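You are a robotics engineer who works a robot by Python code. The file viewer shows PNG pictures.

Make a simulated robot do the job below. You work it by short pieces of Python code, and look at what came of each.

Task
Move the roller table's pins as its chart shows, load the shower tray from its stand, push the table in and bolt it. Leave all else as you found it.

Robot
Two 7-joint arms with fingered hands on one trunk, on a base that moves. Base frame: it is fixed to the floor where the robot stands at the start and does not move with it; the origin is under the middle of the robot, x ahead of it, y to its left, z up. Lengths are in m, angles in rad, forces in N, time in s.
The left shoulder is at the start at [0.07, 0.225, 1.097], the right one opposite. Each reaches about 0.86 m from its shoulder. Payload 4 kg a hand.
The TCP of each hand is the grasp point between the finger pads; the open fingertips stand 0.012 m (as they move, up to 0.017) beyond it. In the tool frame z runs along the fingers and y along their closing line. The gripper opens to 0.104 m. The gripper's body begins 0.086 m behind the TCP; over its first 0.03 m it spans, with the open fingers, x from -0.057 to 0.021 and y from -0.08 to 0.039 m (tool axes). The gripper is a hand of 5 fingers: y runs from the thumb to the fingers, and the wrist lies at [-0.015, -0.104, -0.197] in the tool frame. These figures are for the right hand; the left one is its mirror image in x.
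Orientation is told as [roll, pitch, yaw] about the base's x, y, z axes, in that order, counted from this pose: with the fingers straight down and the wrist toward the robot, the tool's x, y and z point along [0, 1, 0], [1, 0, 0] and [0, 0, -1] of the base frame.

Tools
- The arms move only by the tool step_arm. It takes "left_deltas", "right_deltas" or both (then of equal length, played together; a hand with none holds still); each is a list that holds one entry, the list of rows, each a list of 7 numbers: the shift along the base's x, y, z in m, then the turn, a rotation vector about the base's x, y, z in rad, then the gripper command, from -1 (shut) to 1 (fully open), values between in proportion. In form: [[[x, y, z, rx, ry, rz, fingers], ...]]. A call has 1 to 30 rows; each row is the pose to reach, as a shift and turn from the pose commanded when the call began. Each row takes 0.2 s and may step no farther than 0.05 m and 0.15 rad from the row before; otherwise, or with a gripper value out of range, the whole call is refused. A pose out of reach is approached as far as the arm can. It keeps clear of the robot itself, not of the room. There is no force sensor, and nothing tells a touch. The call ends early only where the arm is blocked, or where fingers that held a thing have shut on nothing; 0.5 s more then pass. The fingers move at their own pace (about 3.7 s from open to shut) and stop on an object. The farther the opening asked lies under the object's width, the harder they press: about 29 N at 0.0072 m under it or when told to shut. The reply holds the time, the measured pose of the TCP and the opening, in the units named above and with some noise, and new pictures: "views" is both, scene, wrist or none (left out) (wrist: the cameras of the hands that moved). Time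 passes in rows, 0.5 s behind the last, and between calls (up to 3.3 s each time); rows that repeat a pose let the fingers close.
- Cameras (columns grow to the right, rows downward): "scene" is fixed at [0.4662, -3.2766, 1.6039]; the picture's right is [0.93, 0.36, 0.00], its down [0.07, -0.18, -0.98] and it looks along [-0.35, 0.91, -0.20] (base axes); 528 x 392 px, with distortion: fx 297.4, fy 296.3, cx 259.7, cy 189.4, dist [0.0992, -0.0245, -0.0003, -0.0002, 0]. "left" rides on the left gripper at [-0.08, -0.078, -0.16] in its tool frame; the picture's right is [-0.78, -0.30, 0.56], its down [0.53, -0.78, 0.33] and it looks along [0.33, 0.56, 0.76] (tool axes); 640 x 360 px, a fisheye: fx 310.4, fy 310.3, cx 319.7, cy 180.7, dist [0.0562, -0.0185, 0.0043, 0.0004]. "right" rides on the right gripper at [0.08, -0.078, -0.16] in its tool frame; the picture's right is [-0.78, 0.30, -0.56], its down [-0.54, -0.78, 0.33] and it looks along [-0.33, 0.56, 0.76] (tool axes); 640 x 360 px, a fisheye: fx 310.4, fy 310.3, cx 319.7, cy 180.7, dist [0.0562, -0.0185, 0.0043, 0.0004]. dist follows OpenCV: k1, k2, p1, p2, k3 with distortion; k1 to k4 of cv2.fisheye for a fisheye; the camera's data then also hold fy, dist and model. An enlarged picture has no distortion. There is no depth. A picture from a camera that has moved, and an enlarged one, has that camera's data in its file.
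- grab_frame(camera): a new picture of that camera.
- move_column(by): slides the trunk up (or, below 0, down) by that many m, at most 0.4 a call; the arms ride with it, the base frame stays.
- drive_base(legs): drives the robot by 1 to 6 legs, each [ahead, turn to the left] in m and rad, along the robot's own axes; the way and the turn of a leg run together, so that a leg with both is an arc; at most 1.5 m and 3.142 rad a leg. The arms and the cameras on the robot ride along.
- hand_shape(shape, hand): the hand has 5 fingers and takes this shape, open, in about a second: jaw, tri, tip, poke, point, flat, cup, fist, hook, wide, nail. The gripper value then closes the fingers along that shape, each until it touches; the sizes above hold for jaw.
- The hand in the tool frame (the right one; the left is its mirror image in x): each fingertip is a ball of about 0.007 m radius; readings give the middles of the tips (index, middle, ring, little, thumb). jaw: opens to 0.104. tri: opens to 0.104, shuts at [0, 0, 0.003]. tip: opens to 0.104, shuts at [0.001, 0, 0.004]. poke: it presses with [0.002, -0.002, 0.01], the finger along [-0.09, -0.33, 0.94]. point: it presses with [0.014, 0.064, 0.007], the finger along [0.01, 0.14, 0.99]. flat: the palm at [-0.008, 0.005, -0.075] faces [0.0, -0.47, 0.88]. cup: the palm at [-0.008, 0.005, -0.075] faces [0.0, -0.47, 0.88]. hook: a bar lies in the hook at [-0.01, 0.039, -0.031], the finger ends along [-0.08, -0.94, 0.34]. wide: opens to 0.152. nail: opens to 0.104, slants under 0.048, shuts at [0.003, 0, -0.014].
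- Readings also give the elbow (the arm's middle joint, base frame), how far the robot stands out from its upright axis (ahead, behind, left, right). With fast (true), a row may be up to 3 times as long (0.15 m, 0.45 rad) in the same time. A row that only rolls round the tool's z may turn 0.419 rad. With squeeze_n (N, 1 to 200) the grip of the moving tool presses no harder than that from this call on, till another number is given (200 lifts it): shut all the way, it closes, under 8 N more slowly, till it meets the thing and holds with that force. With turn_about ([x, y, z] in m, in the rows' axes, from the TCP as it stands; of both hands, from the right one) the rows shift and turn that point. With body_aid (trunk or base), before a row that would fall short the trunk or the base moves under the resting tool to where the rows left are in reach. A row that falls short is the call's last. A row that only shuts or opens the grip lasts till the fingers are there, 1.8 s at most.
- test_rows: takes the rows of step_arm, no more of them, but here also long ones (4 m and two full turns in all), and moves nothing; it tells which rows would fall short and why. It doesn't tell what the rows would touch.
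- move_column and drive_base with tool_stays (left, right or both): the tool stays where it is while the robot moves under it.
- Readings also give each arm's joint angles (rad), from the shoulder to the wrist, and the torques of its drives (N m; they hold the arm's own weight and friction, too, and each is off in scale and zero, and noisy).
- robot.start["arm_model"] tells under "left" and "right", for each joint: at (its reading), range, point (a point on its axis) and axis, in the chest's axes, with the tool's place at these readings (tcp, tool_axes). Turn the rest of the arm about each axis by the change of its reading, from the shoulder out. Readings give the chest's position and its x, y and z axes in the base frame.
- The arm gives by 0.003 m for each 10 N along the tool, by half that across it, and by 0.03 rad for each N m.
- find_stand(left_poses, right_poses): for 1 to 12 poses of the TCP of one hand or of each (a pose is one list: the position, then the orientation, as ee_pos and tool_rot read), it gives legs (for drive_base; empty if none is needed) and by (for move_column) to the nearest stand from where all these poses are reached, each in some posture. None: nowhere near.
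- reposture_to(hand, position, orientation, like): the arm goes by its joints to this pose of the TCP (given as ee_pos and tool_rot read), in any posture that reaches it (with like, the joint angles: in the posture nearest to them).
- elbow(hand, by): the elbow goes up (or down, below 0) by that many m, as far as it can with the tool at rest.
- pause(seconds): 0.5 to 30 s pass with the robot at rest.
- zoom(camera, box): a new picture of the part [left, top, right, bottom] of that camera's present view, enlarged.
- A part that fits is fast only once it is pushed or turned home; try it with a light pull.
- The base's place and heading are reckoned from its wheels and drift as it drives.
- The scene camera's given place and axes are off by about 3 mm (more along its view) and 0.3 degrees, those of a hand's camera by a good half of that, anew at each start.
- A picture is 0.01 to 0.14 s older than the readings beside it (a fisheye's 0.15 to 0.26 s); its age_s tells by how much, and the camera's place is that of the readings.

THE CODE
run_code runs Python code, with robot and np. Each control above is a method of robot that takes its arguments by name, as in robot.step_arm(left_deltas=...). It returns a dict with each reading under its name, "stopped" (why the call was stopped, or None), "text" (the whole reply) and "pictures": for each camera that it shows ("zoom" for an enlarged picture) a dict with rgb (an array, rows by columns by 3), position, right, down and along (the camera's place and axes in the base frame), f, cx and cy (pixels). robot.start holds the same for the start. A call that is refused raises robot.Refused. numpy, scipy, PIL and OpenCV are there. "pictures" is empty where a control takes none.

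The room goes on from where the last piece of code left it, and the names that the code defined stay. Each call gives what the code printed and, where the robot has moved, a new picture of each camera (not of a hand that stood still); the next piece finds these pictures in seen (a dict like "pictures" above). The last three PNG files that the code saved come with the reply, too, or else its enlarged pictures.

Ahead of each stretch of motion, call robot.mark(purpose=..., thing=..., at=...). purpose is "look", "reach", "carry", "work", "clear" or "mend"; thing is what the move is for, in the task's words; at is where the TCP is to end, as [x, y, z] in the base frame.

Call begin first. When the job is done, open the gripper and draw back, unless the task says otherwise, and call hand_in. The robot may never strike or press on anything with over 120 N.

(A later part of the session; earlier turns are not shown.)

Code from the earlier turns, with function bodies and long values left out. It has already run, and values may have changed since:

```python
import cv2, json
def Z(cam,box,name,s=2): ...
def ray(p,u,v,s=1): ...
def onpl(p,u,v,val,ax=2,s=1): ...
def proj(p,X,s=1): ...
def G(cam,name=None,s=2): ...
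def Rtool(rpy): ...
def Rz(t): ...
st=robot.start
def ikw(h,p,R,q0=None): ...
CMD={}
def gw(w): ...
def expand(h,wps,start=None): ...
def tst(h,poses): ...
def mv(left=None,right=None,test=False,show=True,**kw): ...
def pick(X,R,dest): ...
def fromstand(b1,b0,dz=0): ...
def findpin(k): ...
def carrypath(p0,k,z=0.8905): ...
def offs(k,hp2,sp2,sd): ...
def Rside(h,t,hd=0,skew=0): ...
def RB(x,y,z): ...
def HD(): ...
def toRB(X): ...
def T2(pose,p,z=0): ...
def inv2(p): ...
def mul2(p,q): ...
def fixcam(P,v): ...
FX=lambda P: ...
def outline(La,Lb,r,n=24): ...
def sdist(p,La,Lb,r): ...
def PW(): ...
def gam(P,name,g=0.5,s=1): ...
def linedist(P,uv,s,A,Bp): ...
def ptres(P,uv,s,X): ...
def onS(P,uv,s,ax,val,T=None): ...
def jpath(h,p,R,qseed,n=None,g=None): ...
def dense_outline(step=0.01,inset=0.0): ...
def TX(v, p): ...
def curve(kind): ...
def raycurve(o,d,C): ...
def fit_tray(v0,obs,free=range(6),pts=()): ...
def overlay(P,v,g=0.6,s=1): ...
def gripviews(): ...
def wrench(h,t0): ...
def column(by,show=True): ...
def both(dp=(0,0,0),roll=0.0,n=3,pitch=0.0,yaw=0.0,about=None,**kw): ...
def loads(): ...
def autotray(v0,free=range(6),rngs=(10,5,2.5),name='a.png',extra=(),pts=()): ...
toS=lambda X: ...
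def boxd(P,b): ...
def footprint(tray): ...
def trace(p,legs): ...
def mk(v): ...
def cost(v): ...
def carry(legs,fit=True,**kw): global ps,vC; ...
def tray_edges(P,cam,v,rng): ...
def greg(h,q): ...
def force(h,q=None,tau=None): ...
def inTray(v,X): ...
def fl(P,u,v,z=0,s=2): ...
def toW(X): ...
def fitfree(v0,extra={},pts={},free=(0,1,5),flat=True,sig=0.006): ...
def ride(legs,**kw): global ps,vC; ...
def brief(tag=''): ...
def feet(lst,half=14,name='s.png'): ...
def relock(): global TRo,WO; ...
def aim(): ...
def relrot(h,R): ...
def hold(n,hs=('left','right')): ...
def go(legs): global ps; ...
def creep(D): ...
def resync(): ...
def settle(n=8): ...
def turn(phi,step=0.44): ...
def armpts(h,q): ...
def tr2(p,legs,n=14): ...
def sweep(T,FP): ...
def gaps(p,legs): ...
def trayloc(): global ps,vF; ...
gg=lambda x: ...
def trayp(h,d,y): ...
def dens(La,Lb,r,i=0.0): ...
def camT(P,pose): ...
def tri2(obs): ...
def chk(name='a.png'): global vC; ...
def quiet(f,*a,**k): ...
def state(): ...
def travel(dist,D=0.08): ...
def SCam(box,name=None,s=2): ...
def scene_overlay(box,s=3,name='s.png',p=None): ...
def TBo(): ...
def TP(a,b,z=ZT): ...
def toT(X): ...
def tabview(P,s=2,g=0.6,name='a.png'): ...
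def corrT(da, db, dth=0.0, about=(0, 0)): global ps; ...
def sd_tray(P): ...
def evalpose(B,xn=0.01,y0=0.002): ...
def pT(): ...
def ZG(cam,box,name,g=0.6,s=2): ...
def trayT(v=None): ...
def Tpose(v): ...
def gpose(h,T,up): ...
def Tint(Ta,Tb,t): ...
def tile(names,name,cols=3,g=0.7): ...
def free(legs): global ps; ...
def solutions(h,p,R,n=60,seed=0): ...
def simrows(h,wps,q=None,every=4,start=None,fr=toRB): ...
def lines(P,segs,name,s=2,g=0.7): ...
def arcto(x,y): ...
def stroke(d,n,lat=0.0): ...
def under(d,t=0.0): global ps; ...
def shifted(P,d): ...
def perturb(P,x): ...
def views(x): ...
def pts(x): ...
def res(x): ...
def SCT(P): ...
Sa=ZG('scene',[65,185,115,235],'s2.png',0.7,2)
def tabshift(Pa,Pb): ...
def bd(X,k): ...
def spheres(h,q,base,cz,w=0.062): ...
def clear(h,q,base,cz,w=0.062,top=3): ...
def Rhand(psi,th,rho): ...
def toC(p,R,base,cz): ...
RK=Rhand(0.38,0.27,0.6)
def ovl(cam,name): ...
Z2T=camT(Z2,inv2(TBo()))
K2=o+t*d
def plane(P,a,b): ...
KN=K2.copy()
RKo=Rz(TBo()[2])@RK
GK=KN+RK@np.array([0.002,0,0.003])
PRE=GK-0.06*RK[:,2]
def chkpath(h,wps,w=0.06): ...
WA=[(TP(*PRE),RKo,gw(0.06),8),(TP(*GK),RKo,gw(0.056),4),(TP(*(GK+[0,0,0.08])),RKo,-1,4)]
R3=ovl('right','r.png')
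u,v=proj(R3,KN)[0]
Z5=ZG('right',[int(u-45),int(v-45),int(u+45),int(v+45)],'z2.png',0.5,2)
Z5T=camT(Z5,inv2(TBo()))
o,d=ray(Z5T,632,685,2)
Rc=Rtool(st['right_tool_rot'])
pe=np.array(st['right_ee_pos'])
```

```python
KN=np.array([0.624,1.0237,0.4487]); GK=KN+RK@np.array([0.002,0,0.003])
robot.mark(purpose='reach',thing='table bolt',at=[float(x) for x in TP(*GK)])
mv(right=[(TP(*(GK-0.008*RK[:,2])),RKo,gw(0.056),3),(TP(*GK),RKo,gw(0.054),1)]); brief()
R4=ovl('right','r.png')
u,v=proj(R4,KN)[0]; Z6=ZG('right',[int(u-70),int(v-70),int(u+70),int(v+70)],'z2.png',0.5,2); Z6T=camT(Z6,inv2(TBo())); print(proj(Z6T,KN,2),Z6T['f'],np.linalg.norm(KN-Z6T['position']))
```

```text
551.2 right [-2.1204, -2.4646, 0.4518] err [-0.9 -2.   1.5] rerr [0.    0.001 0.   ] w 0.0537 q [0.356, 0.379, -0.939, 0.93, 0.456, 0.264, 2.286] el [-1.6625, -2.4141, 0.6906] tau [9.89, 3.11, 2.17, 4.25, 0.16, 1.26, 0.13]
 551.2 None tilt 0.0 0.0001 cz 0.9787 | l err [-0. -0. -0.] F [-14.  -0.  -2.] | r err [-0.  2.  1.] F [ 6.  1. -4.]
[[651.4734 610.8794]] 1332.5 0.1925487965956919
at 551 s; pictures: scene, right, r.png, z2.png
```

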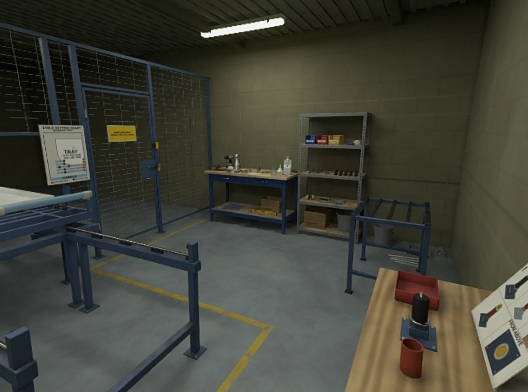

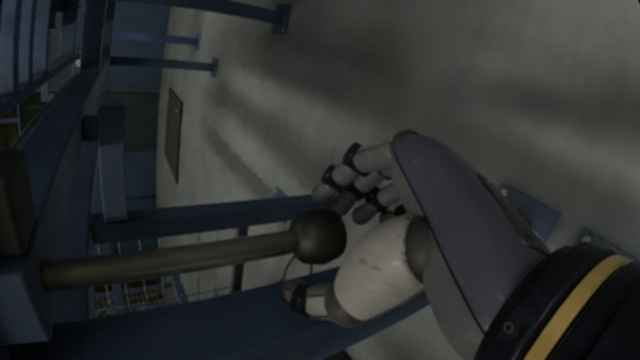

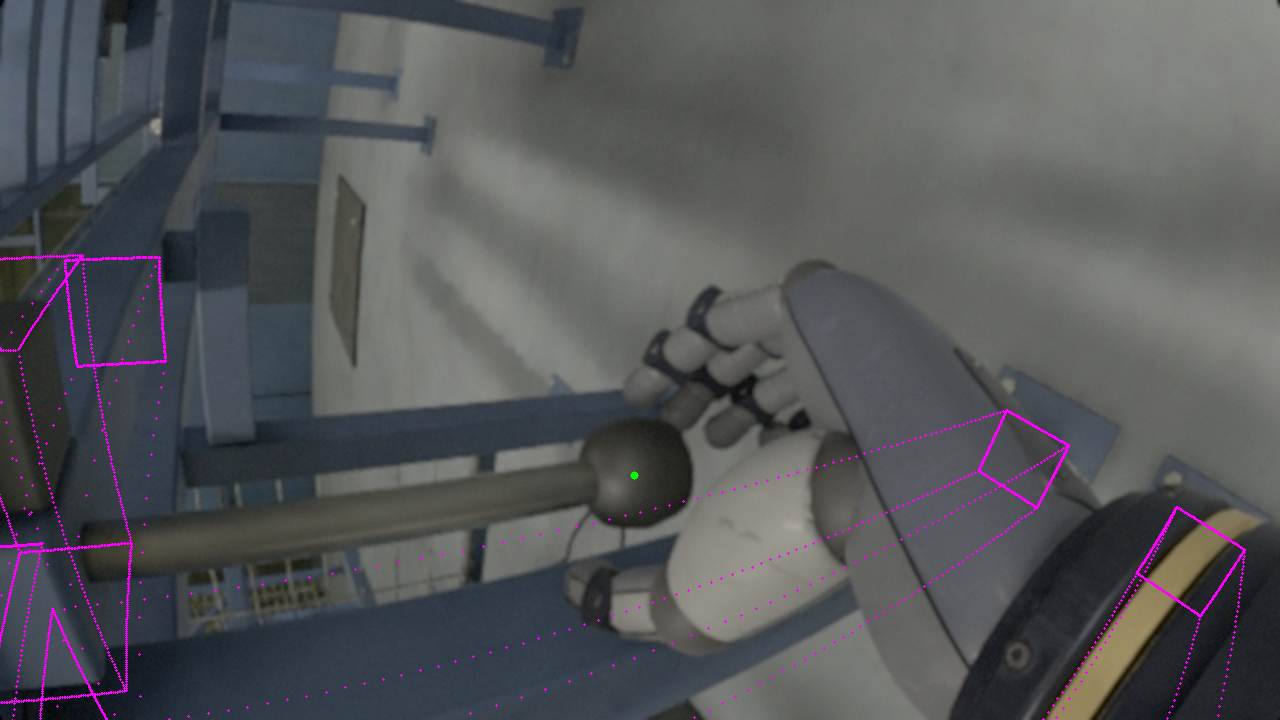

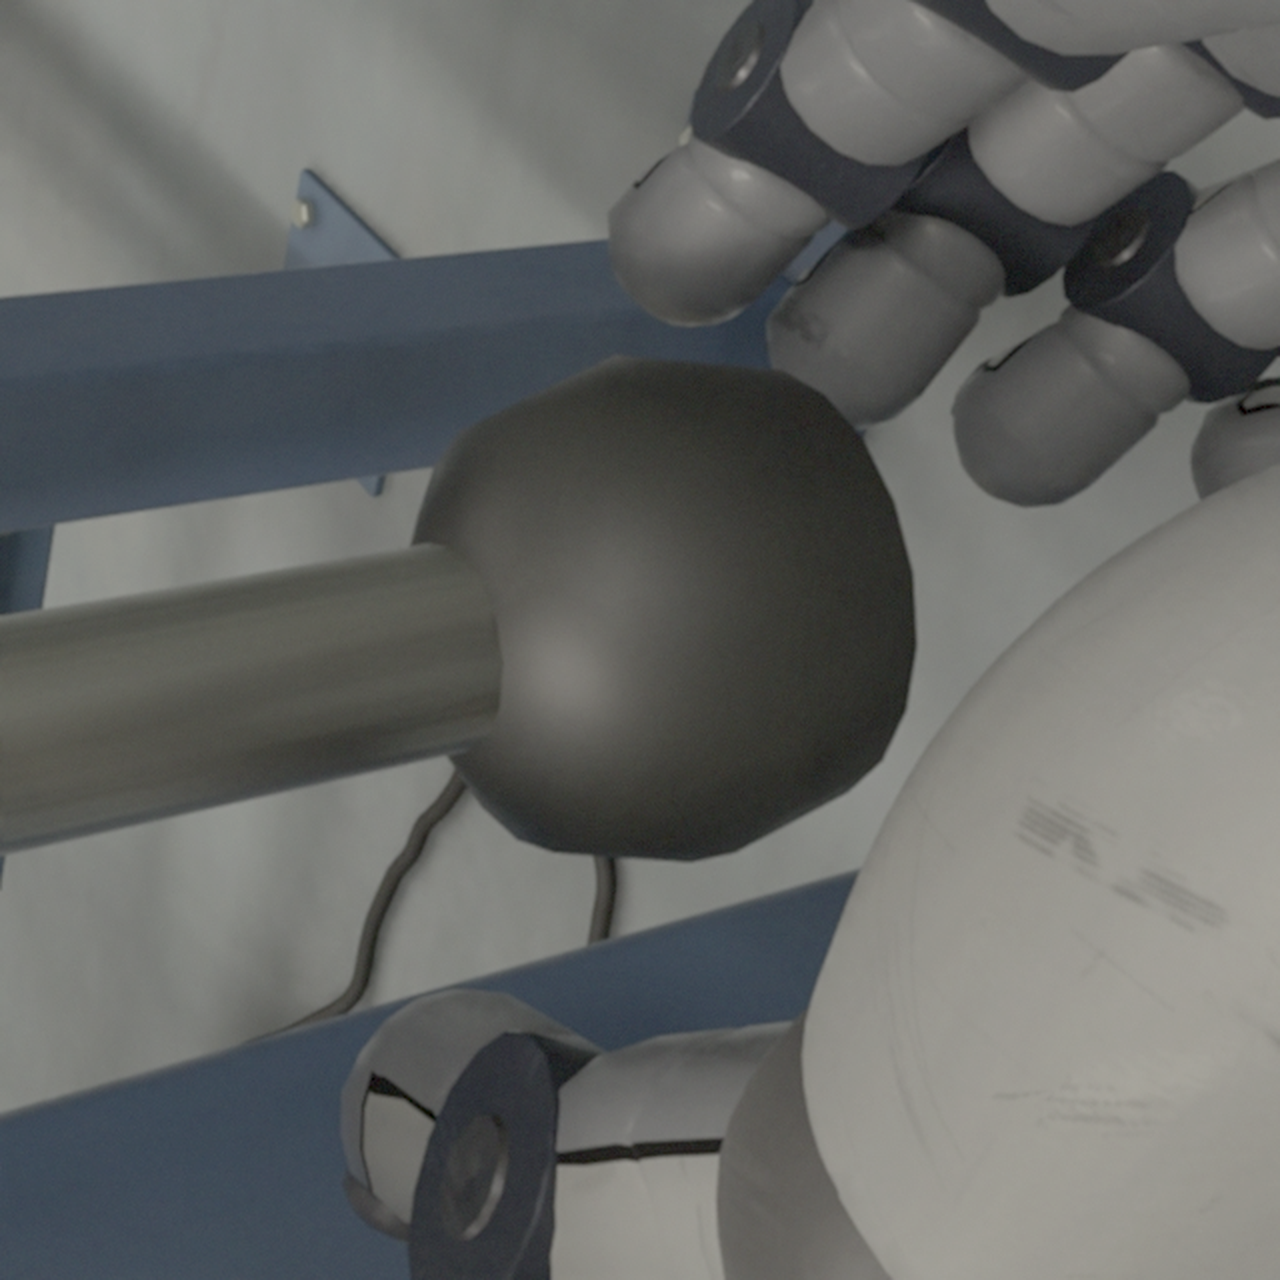

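```python
X,e=tri2([(Z5T,(632,685),2),(Z6T,(665,607),2)]); o,d=ray(Z6T,665,607,2); X2=o+d*0.0378/2/np.sin(np.arctan(508/4/Z6T['f']))
Rc=Rz(-TBo()[2])@Rtool(st['right_tool_rot']); pe=toT(np.array(st['right_ee_pos']))
print(X,e,X2,'in tool',Rc.T@(X-pe),Rc.T@(X2-pe))
print([proj(Z6T,pe+Rc@np.array(f),2)[0].round() for f in st['right_fingertips']])
```

```text
[0.6196 1.0199 0.4515] 0.0 [0.6278 1.0268 0.4441] in tool [-0.0004 -0.0004 -0.0107] [-0.0059  0.0049 -0.0001]
[array([637., 229.]), array([794., 330.]), array([973., 417.]), array([1210.,  442.]), array([ 387., 1114.])]
at 551 s; pictures: none, as the robot has not moved
```

```python
robot.mark(purpose='work',thing='bolt the table',at=[float(x) for x in TP(*(GK+[0,0,0.055]))])
mv(right=[(TP(*GK),RKo,-1,1)],show=False); brief('grip'); print(st['right_gripper_width'],st['right_fingertips'])
Za=ZG('right',[int(u-70),int(v-70),int(u+70),int(v+70)],'z1.png',0.5,2)
assert st['right_gripper_width']>0.02
mv(right=[(TP(*(GK+[0,0,0.028])),RKo,-1,5)],show=False); brief('up'); print(st['right_gripper_width'],st['right_fingertips'])
Zb=ZG('right',[int(u-70),int(v-70),int(u+70),int(v+70)],'z2.png',0.5,2)
R5=ovl('right','r.png')
```

```text
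grip 553.1 None tilt -0.0002 -0.0007 cz 0.9796 | l err [ 0.  1. -1.] F [-13.  -0.  -2.] | r err [-0.  8.  1.] F [ 8. 11. -3.]
0.0218 [[0.0076, 0.0199, 0.004], [-0.0105, 0.0155, 0.0029], [-0.027, 0.0144, -0.0003], [-0.0421, 0.0161, -0.0116], [-0.0017, -0.014, 0.0006]]
up 554.5 None tilt -0.0014 -0.0009 cz 0.9798 | l err [ 1. -1. -1.] F [-16.  -0.  -2.] | r err [-3. 12. -3.] F [ 14.  17. -17.]
0.0176 [[0.0086, 0.0206, 0.0048], [-0.0126, 0.0152, 0.0038], [-0.0268, 0.0121, 0.0], [-0.042, 0.014, -0.0113], [-0.0039, -0.0117, 0.0003]]
at 554 s; pictures: scene, right, z1.png, z2.png, r.png
```

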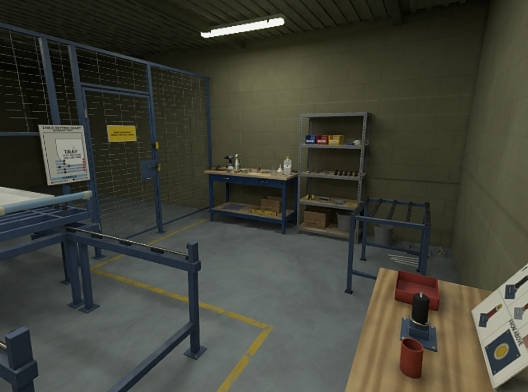

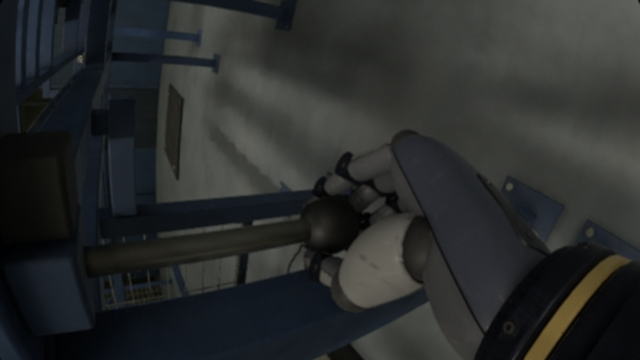

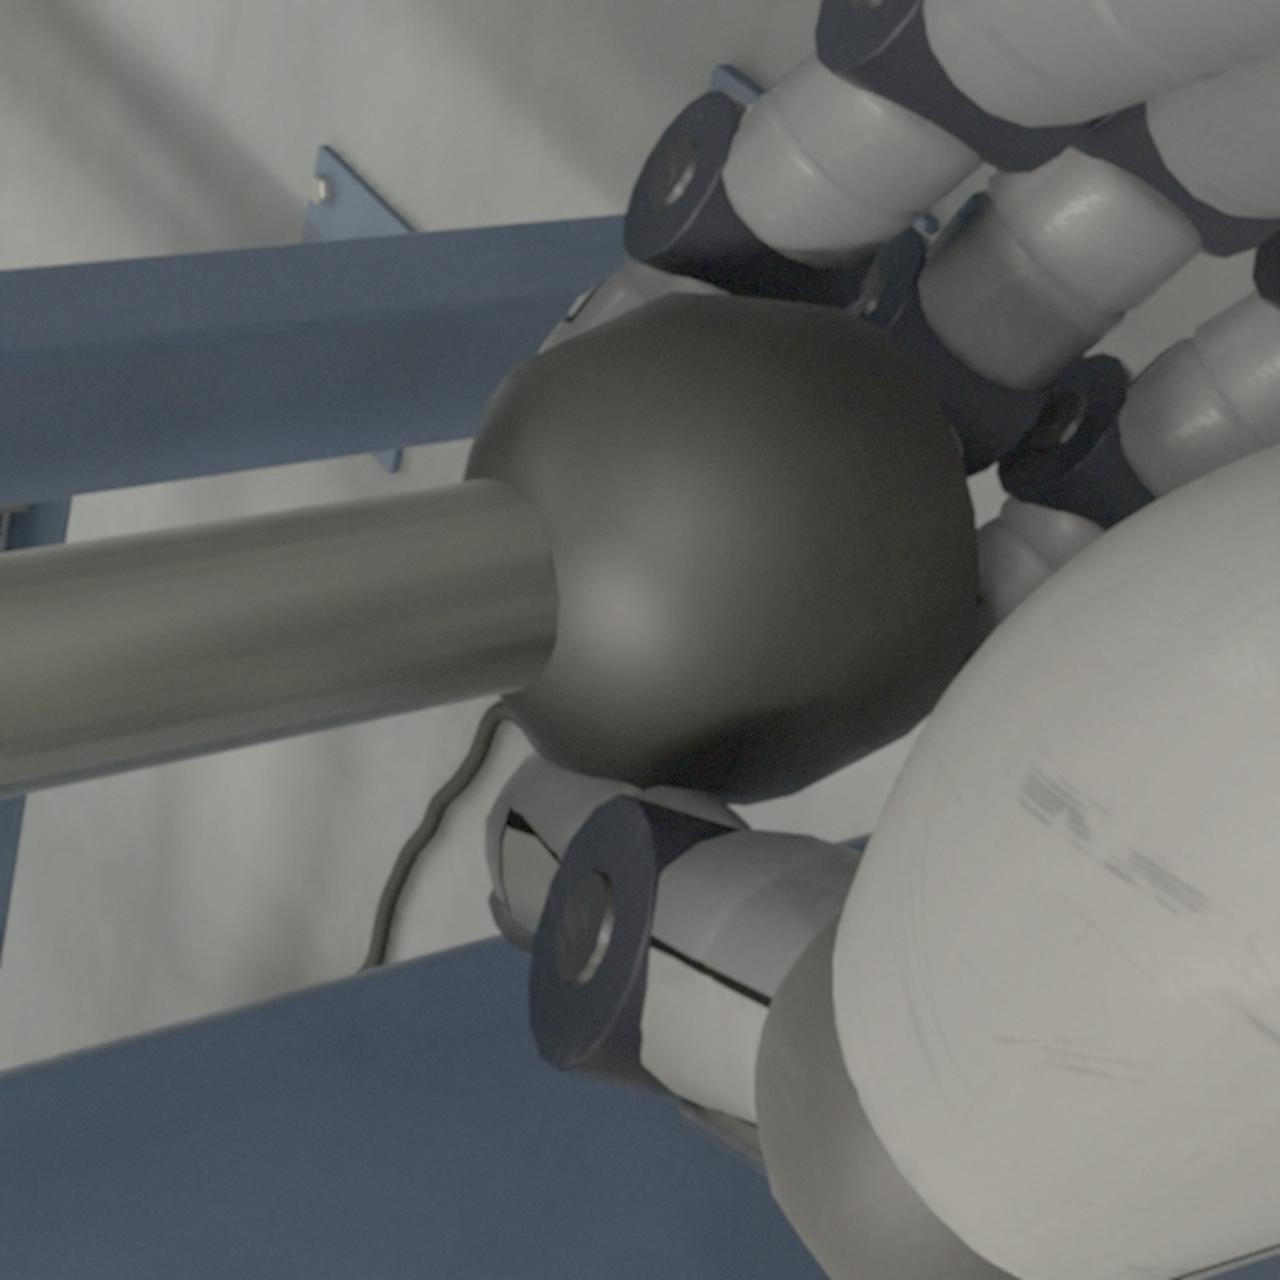

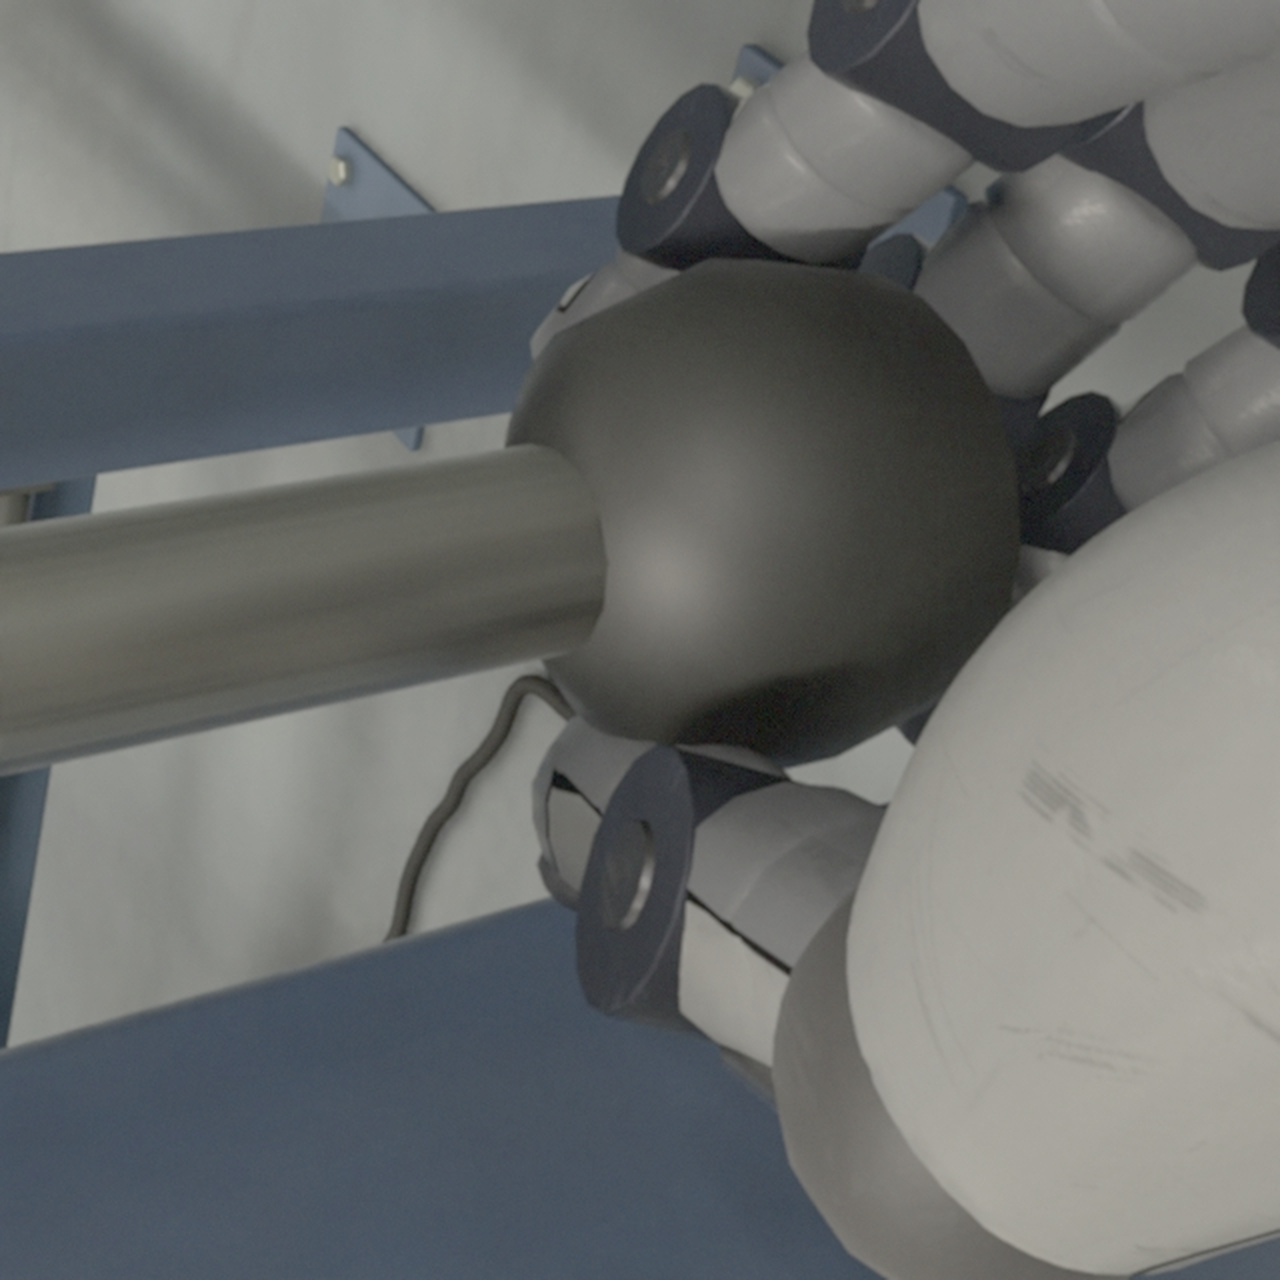

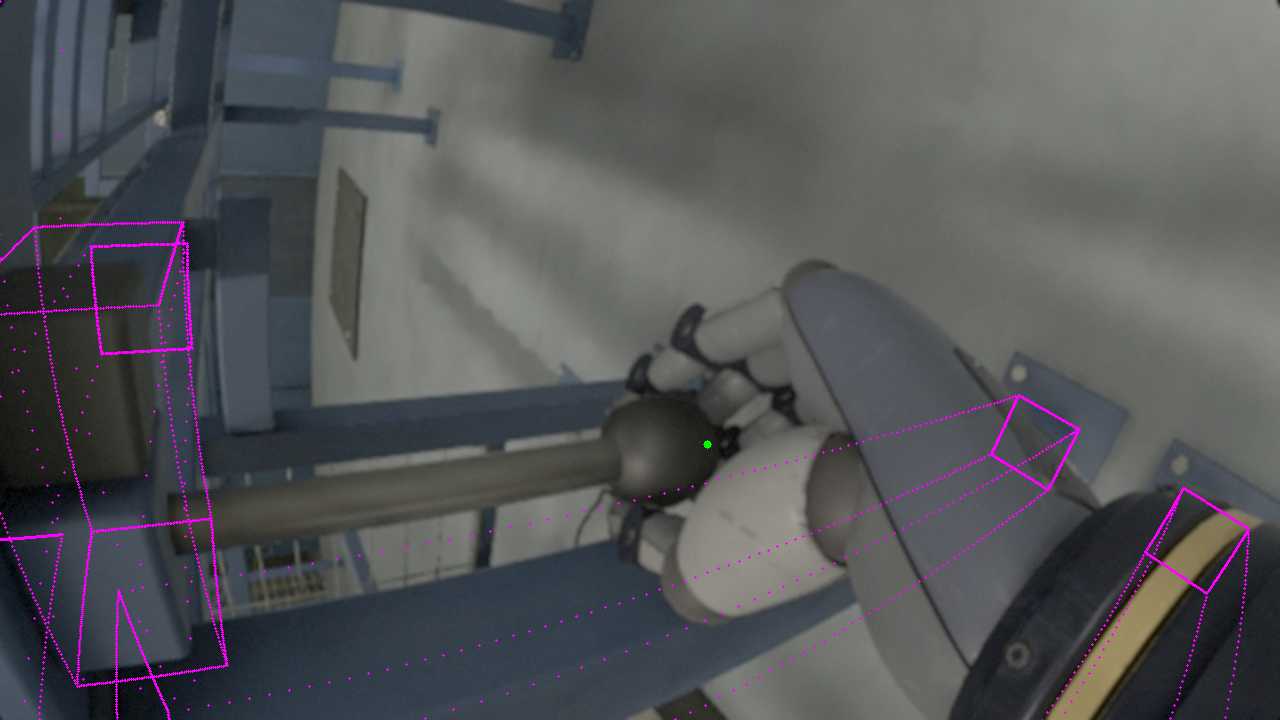

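```python
ZaT,ZbT=camT(Za,inv2(TBo())),camT(Zb,inv2(TBo()))
def ball(P,uv,px,D=0.0365): o,d=ray(P,*uv,2); return o+d*D/2/np.sin(np.arctan(px/4/P['f']))
def onaxis(P,uv,xy): o,d=ray(P,*uv,2); t=(np.array(xy)-o[:2])@d[:2]/(d[:2]@d[:2]); return o+t*d
for P,uv,px,Q,uv2 in [(Z6T,(665,607),508,R4,(90,551)),(ZaT,(721,548),514,None,None),(ZbT,(763,512),514,R5,(173,523))]:
    X=ball(P,uv,px); print(X, None if Q is None else (onaxis(Q,uv2,X[:2]),onaxis(Q,uv2,X[:2])[2]-X[2]))
print('err T',toT(np.array(st['right_ee_pos']))-toT(CMD['right'][0]))
Sb=ZG('scene',[65,185,115,235],'x.jpg',0.7,2); print(tabshift(Sa,Sb))
Zl=ZG('left',[560,0,640,70],'l.png',0.5,2)
```

```text
[0.6235 1.0232 0.448 ] (array([0.6237, 1.0229, 0.5977]), np.float64(0.14971553247400765))
[0.6247 1.0235 0.4476] None
[0.6238 1.0234 0.4681] (array([0.6243, 1.0228, 0.6013]), np.float64(0.13314811336871057))
err T [ 0.0005  0.012  -0.003 ]
(0.0317, 0.98)
at 554 s; pictures: l.png
```

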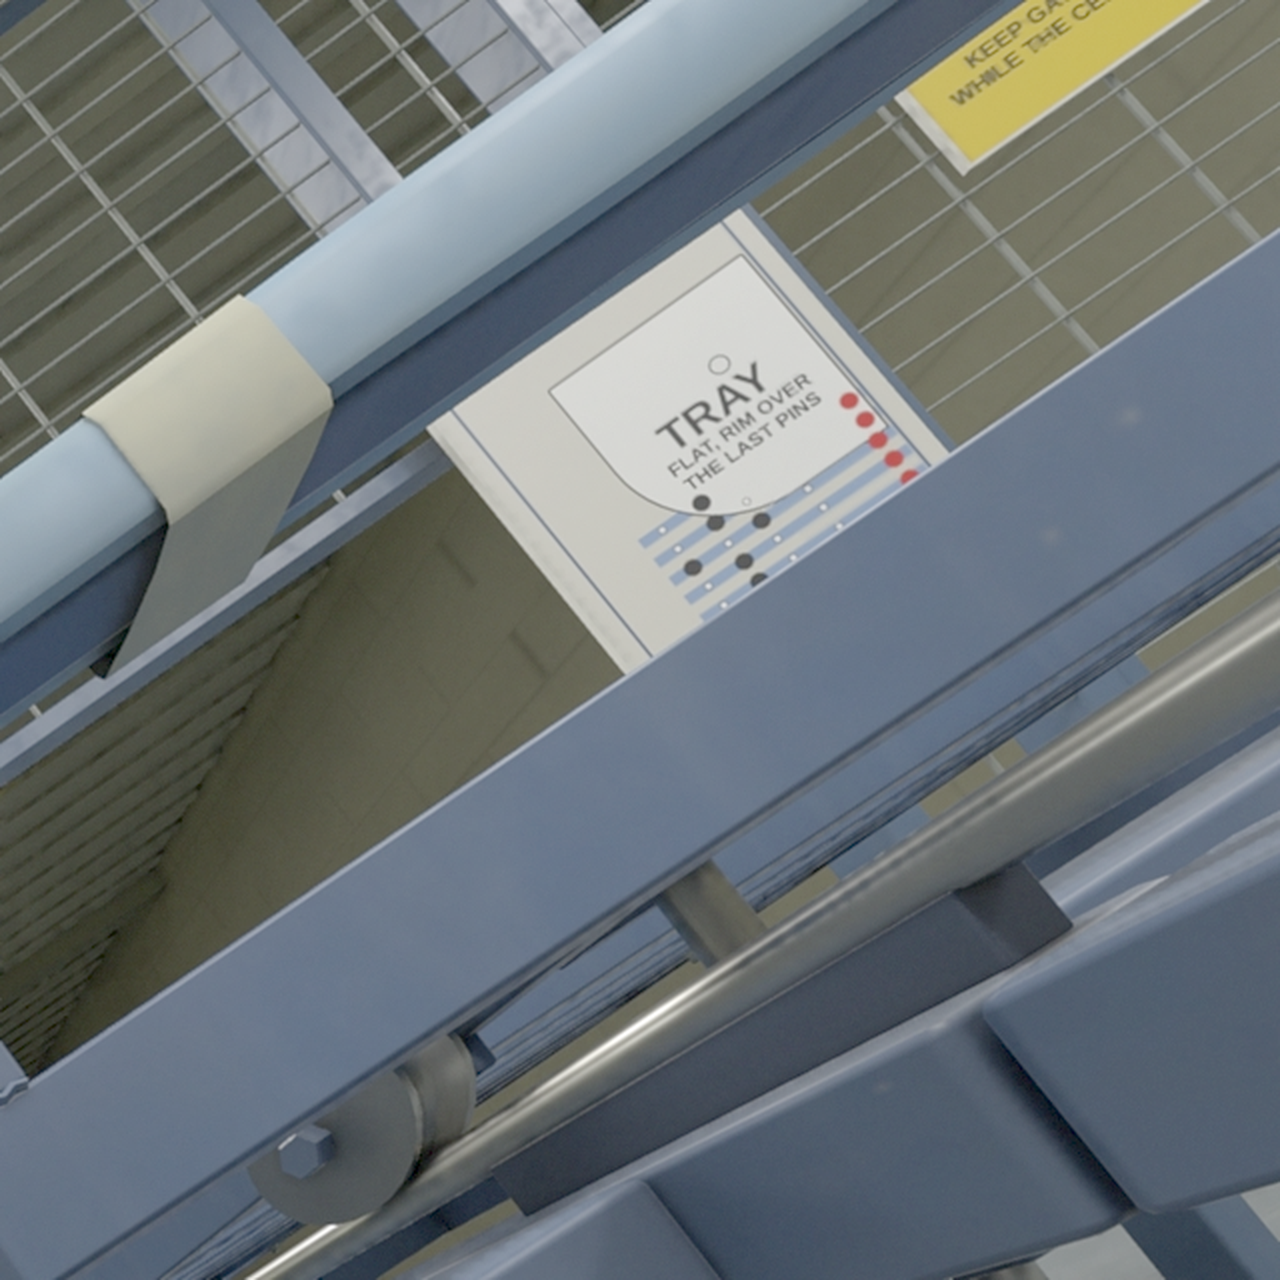

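```python
Zl0=ZG('left',[588,38,618,68],'l0.png',0.5,2)
GK2=GK+[0.0,0.010,0]
mv(right=[(TP(*(GK2+[0,0,0.042])),RKo,-1,3)],show=False); brief('up'); print(st['right_gripper_width'],st['right_fingertips'],toT(np.array(st['right_ee_pos'])))
Zl1=ZG('left',[588,38,618,68],'l1.png',0.5,2)
R6=ovl('right','r.png')
```

```text
up 555.3 None tilt -0.0018 -0.0002 cz 0.9793 | l err [ 4. -1. -1.] F [-12.   0.  -2.] | r err [ 1.  3. -5.] F [ 15.   6. -14.]
0.0147 [[0.0084, 0.0218, 0.0047], [-0.0122, 0.0152, 0.0049], [-0.0259, 0.0092, 0.0002], [-0.043, 0.0109, -0.0124], [-0.0045, -0.0065, -0.0004]] [0.6292 1.0375 0.487 ]
at 555 s; pictures: scene, right, l0.png, l1.png, r.png
```

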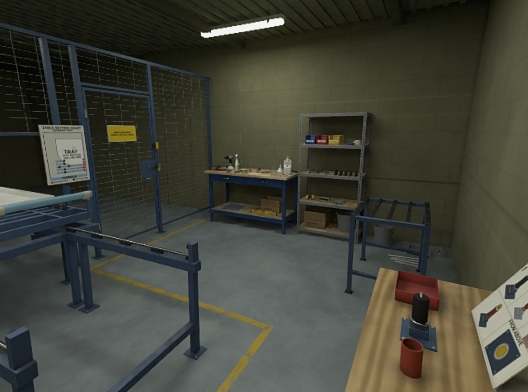

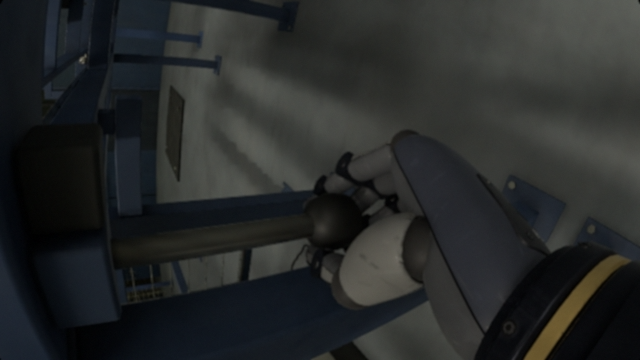

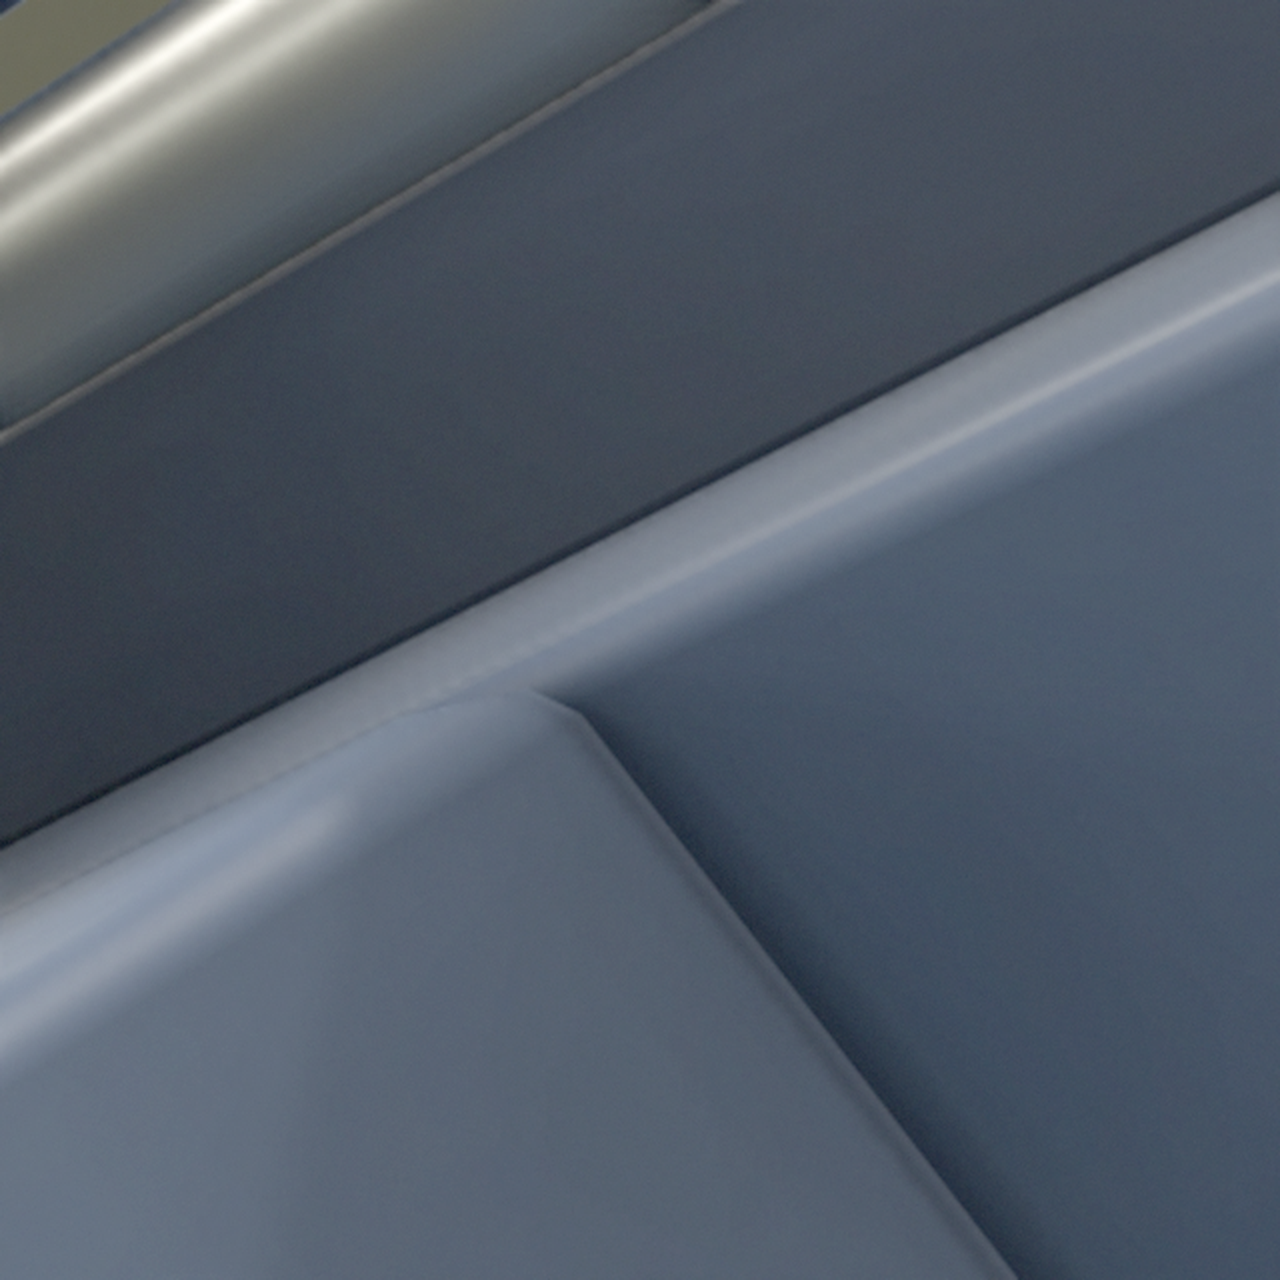

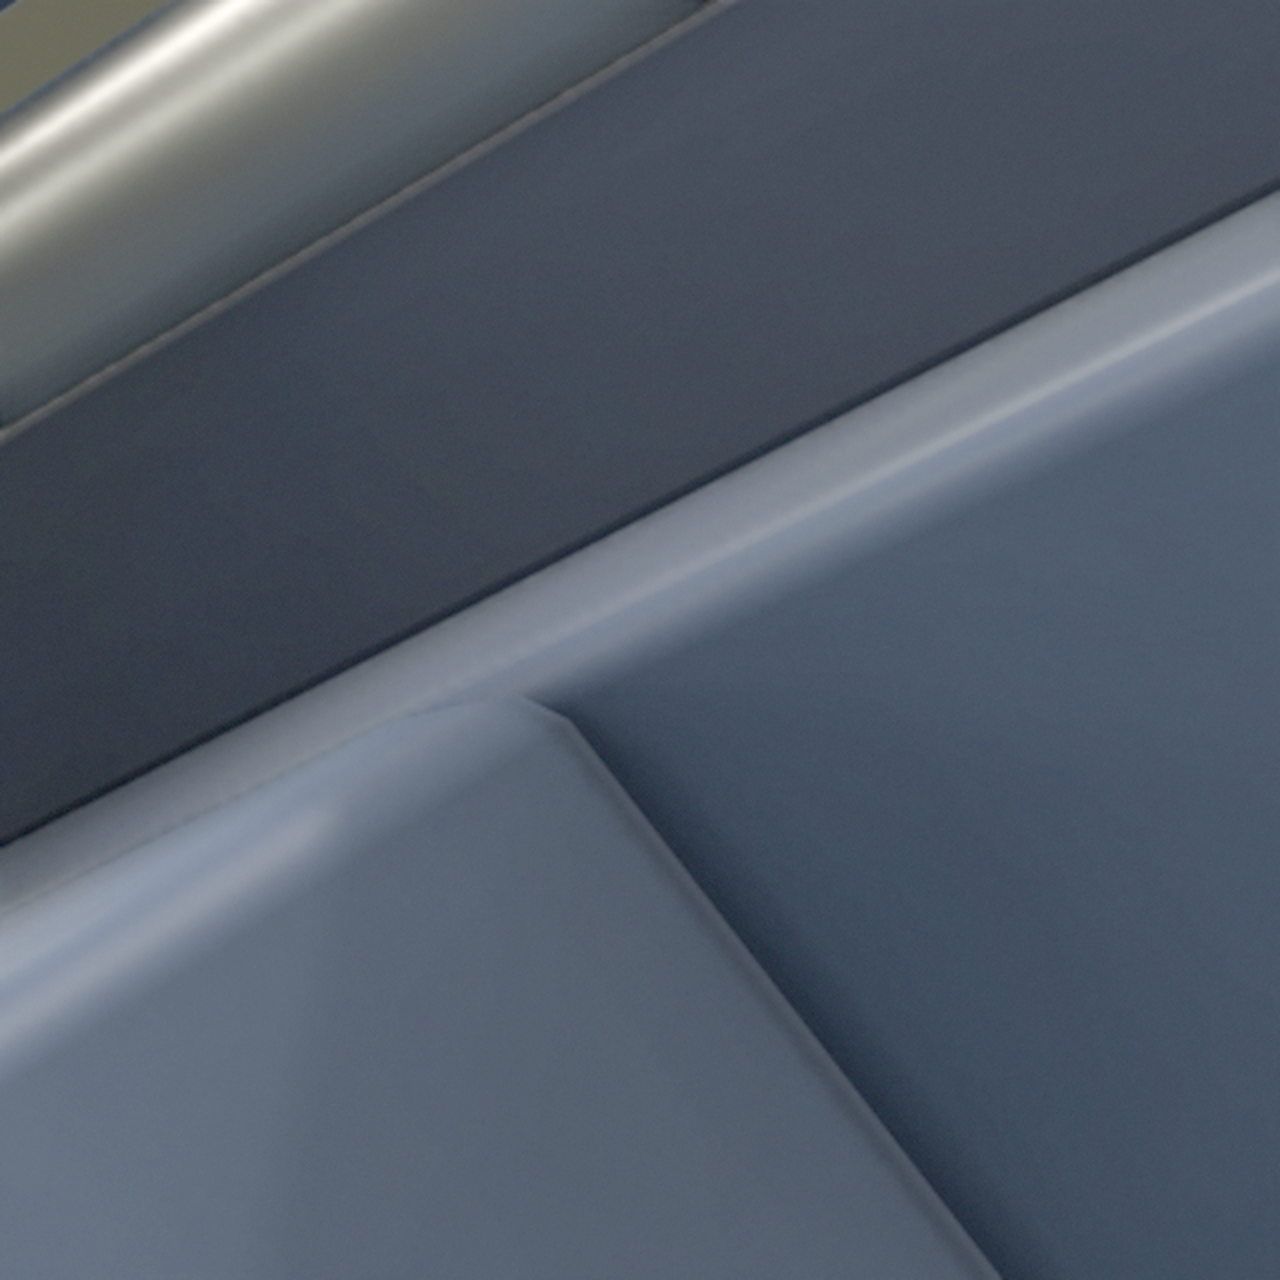

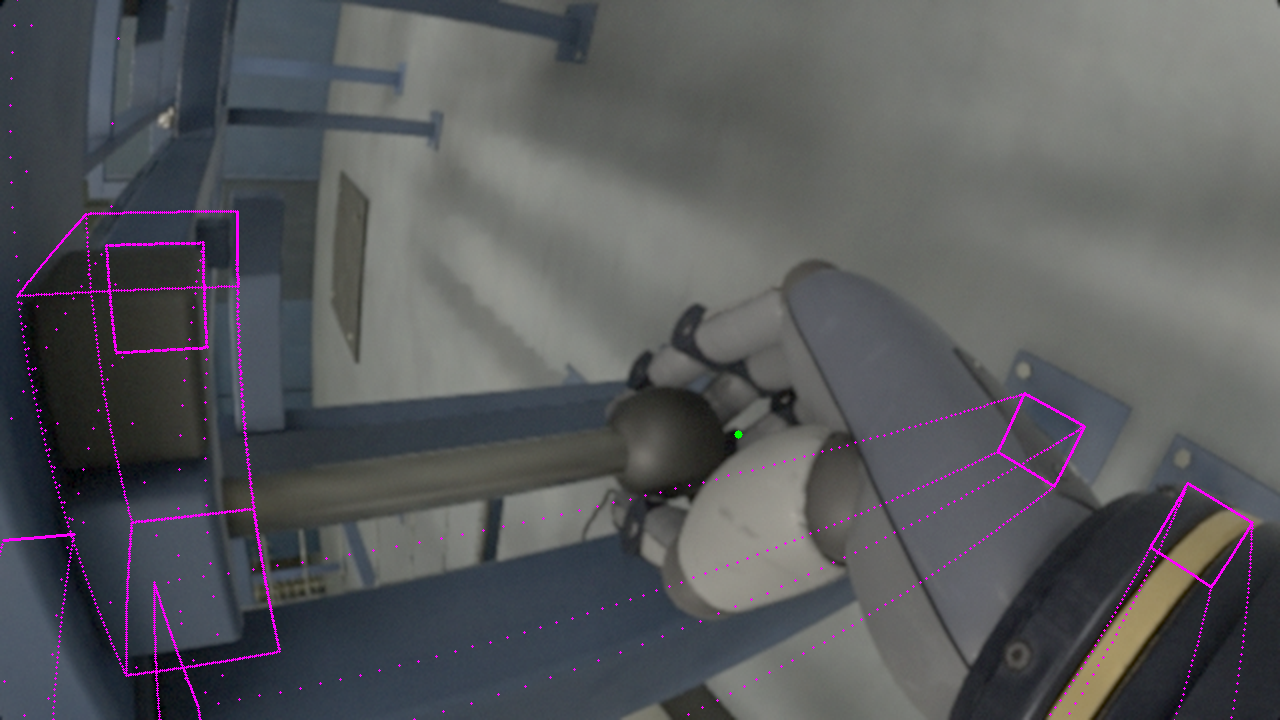

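```python
def ballz(P):
    # fit the knob's height on the rod's axis by template matching against the last close view
    A=cv2.cvtColor(np.asarray(Zb['rgb']).astype(np.uint8),cv2.COLOR_RGB2GRAY).astype(np.float32); B=cv2.cvtColor(np.asarray(P['rgb']).astype(np.uint8),cv2.COLOR_RGB2GRAY).astype(np.float32)
    T=A[205:330,262:400]; r=cv2.matchTemplate(B,T,cv2.TM_CCOEFF_NORMED); y,x=np.unravel_index(r.argmax(),r.shape)
    uv=(763+2*(x-262),512+2*(y-205)); return onaxis(camT(P,inv2(TBo())),uv,(0.624,1.0234)),uv,round(float(r.max()),2)
bx=[int(u-70),int(v-70),int(u+70),int(v+70)]
print(ballz(ZG('right',bx,'x.jpg',0.5,1)))
ul,vl=proj(camT(G('left'),inv2(TBo())),[0.629,1.024,0.755])[0]; print(ul,vl); bl=[int(ul-20),int(vl-20),min(640,int(ul+20)),int(vl+20)]
ZG('left',bl,'l0.png',0.5,1)
GK2=GK+[0.0,0.006,0]
mv(right=[(TP(*(GK2+[0,0,0.057])),RKo,-1,3)],show=False,squeeze_n=16); brief('up'); print(st['right_gripper_width'],st['right_fingertips'],toT(np.array(st['right_ee_pos'])))
ZG('left',bl,'l1.png',0.5,1); print(ballz(ZG('right',bx,'z1.png',0.5,1)))
```

```text
(array([0.6245, 1.0227, 0.4794]), (np.int64(789), np.int64(474)), 0.99)
596.83168194382 -2.340789741439977
Traceback (most recent call last):
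  File "code220", line 9, in <module>
    ZG('left',bl,'l0.png',0.5,1)
    ~~^^^^^^^^^^^^^^^^^^^^^^^^^^
  File "code152", line 8, in ZG
    P=Z(cam,box,'x.jpg',1); Image.fromarray((255*(np.asarray(P['rgb'])/255.)**g).astype(np.uint8)).resize((P['rgb'].shape[1]*s,P['rgb'].shape[0]*s),Image.LANCZOS).save(name); return P
  File "code3", line 3, in Z
    r=robot.zoom(camera=cam,box=box); p=r['pictures']['zoom']
Refused: -22 is not a number from 0 to 360
at 555 s; pictures: 1622_zoom.png
```

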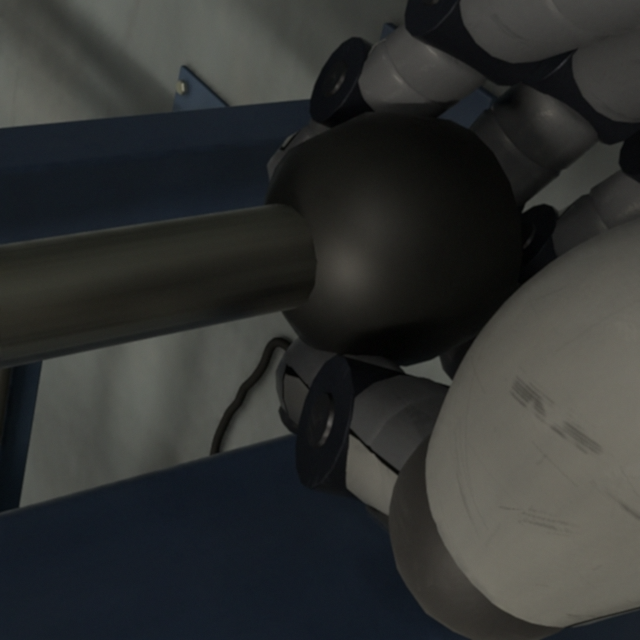

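```python
GK2=GK+[0.0,0.006,0]
mv(right=[(TP(*(GK2+[0,0,0.057])),RKo,-1,3)],show=False,squeeze_n=16); brief('up'); print(st['right_gripper_width'],st['right_fingertips'],toT(np.array(st['right_ee_pos'])))
print(ballz(ZG('right',bx,'z1.png',0.5,1)))
R7=ovl('right','r.png')
```

```text
up 556.4 None tilt -0.0037 -0.0004 cz 0.9791 | l err [ 2.  0. -2.] F [-13.  -1.  -2.] | r err [ -1.   6. -12.] F [ 21.  13. -31.]
0.0153 [[0.0081, 0.0251, 0.0051], [-0.013, 0.017, 0.0053], [-0.0259, 0.0092, 0.0002], [-0.043, 0.0109, -0.0124], [-0.0038, -0.0057, 0.0002]] [0.6278 1.0372 0.4949]
(array([0.6239, 1.0235, 0.4835]), (np.int64(819), np.int64(456)), 0.99)
at 556 s; pictures: scene, right, z1.png, r.png
```

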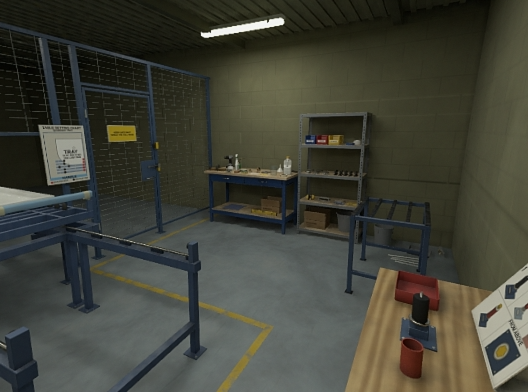

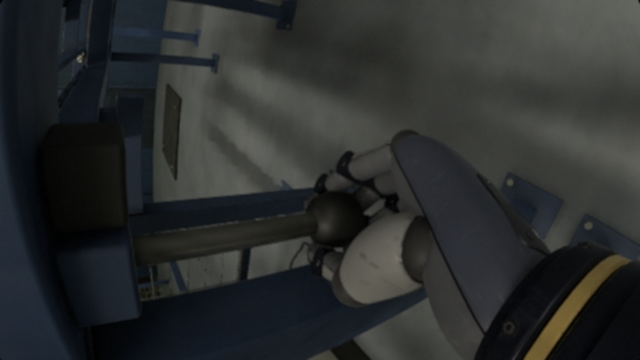

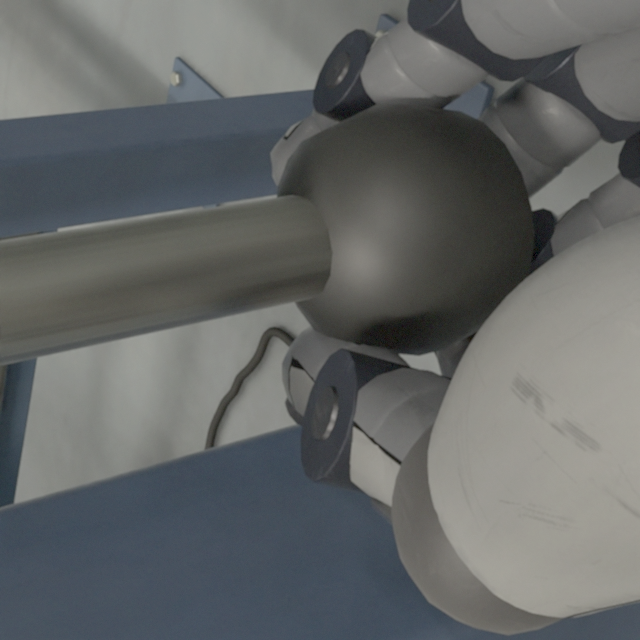

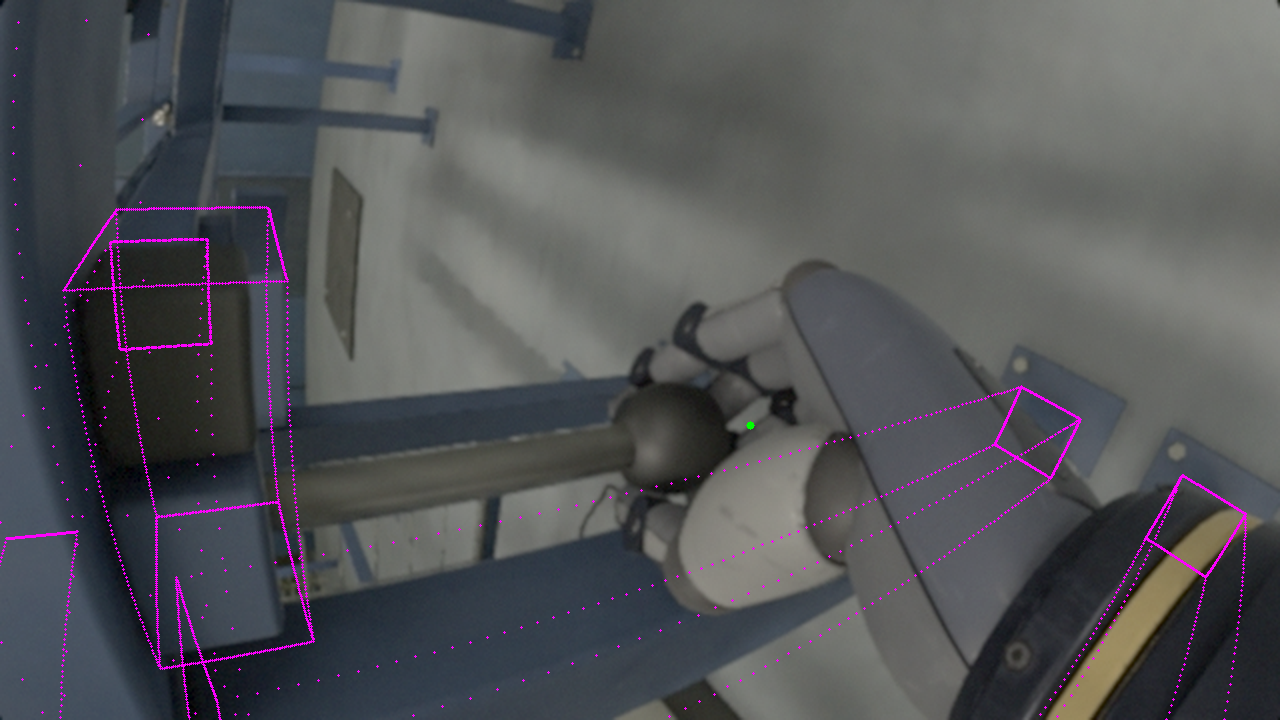

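```python
GK2=GK+[0.0,0.009,0]
mv(right=[(TP(*(GK2+[0,0,0.068])),RKo,-1,3)],show=False,squeeze_n=200); brief('up'); print(st['right_gripper_width'],st['right_fingertips'],toT(np.array(st['right_ee_pos'])))
print(ballz(ZG('right',bx,'z1.png',0.5,1)))
R8=ovl('right','r.png')
```

```text
up 557.3 None tilt -0.0063 -0.0003 cz 0.9788 | l err [ 5.  0. -2.] F [-12.   0.  -4.] | r err [ -0.   5. -20.] F [ 31.  14. -47.]
0.0156 [[0.0065, 0.0269, 0.0048], [-0.0133, 0.0215, 0.0062], [-0.0259, 0.0092, 0.0002], [-0.043, 0.0109, -0.0124], [-0.0058, -0.0027, -0.002]] [0.628  1.0388 0.4983]
(array([0.6237, 1.0237, 0.4827]), (np.int64(865), np.int64(438)), 0.99)
at 557 s; pictures: scene, right, z1.png, r.png
```

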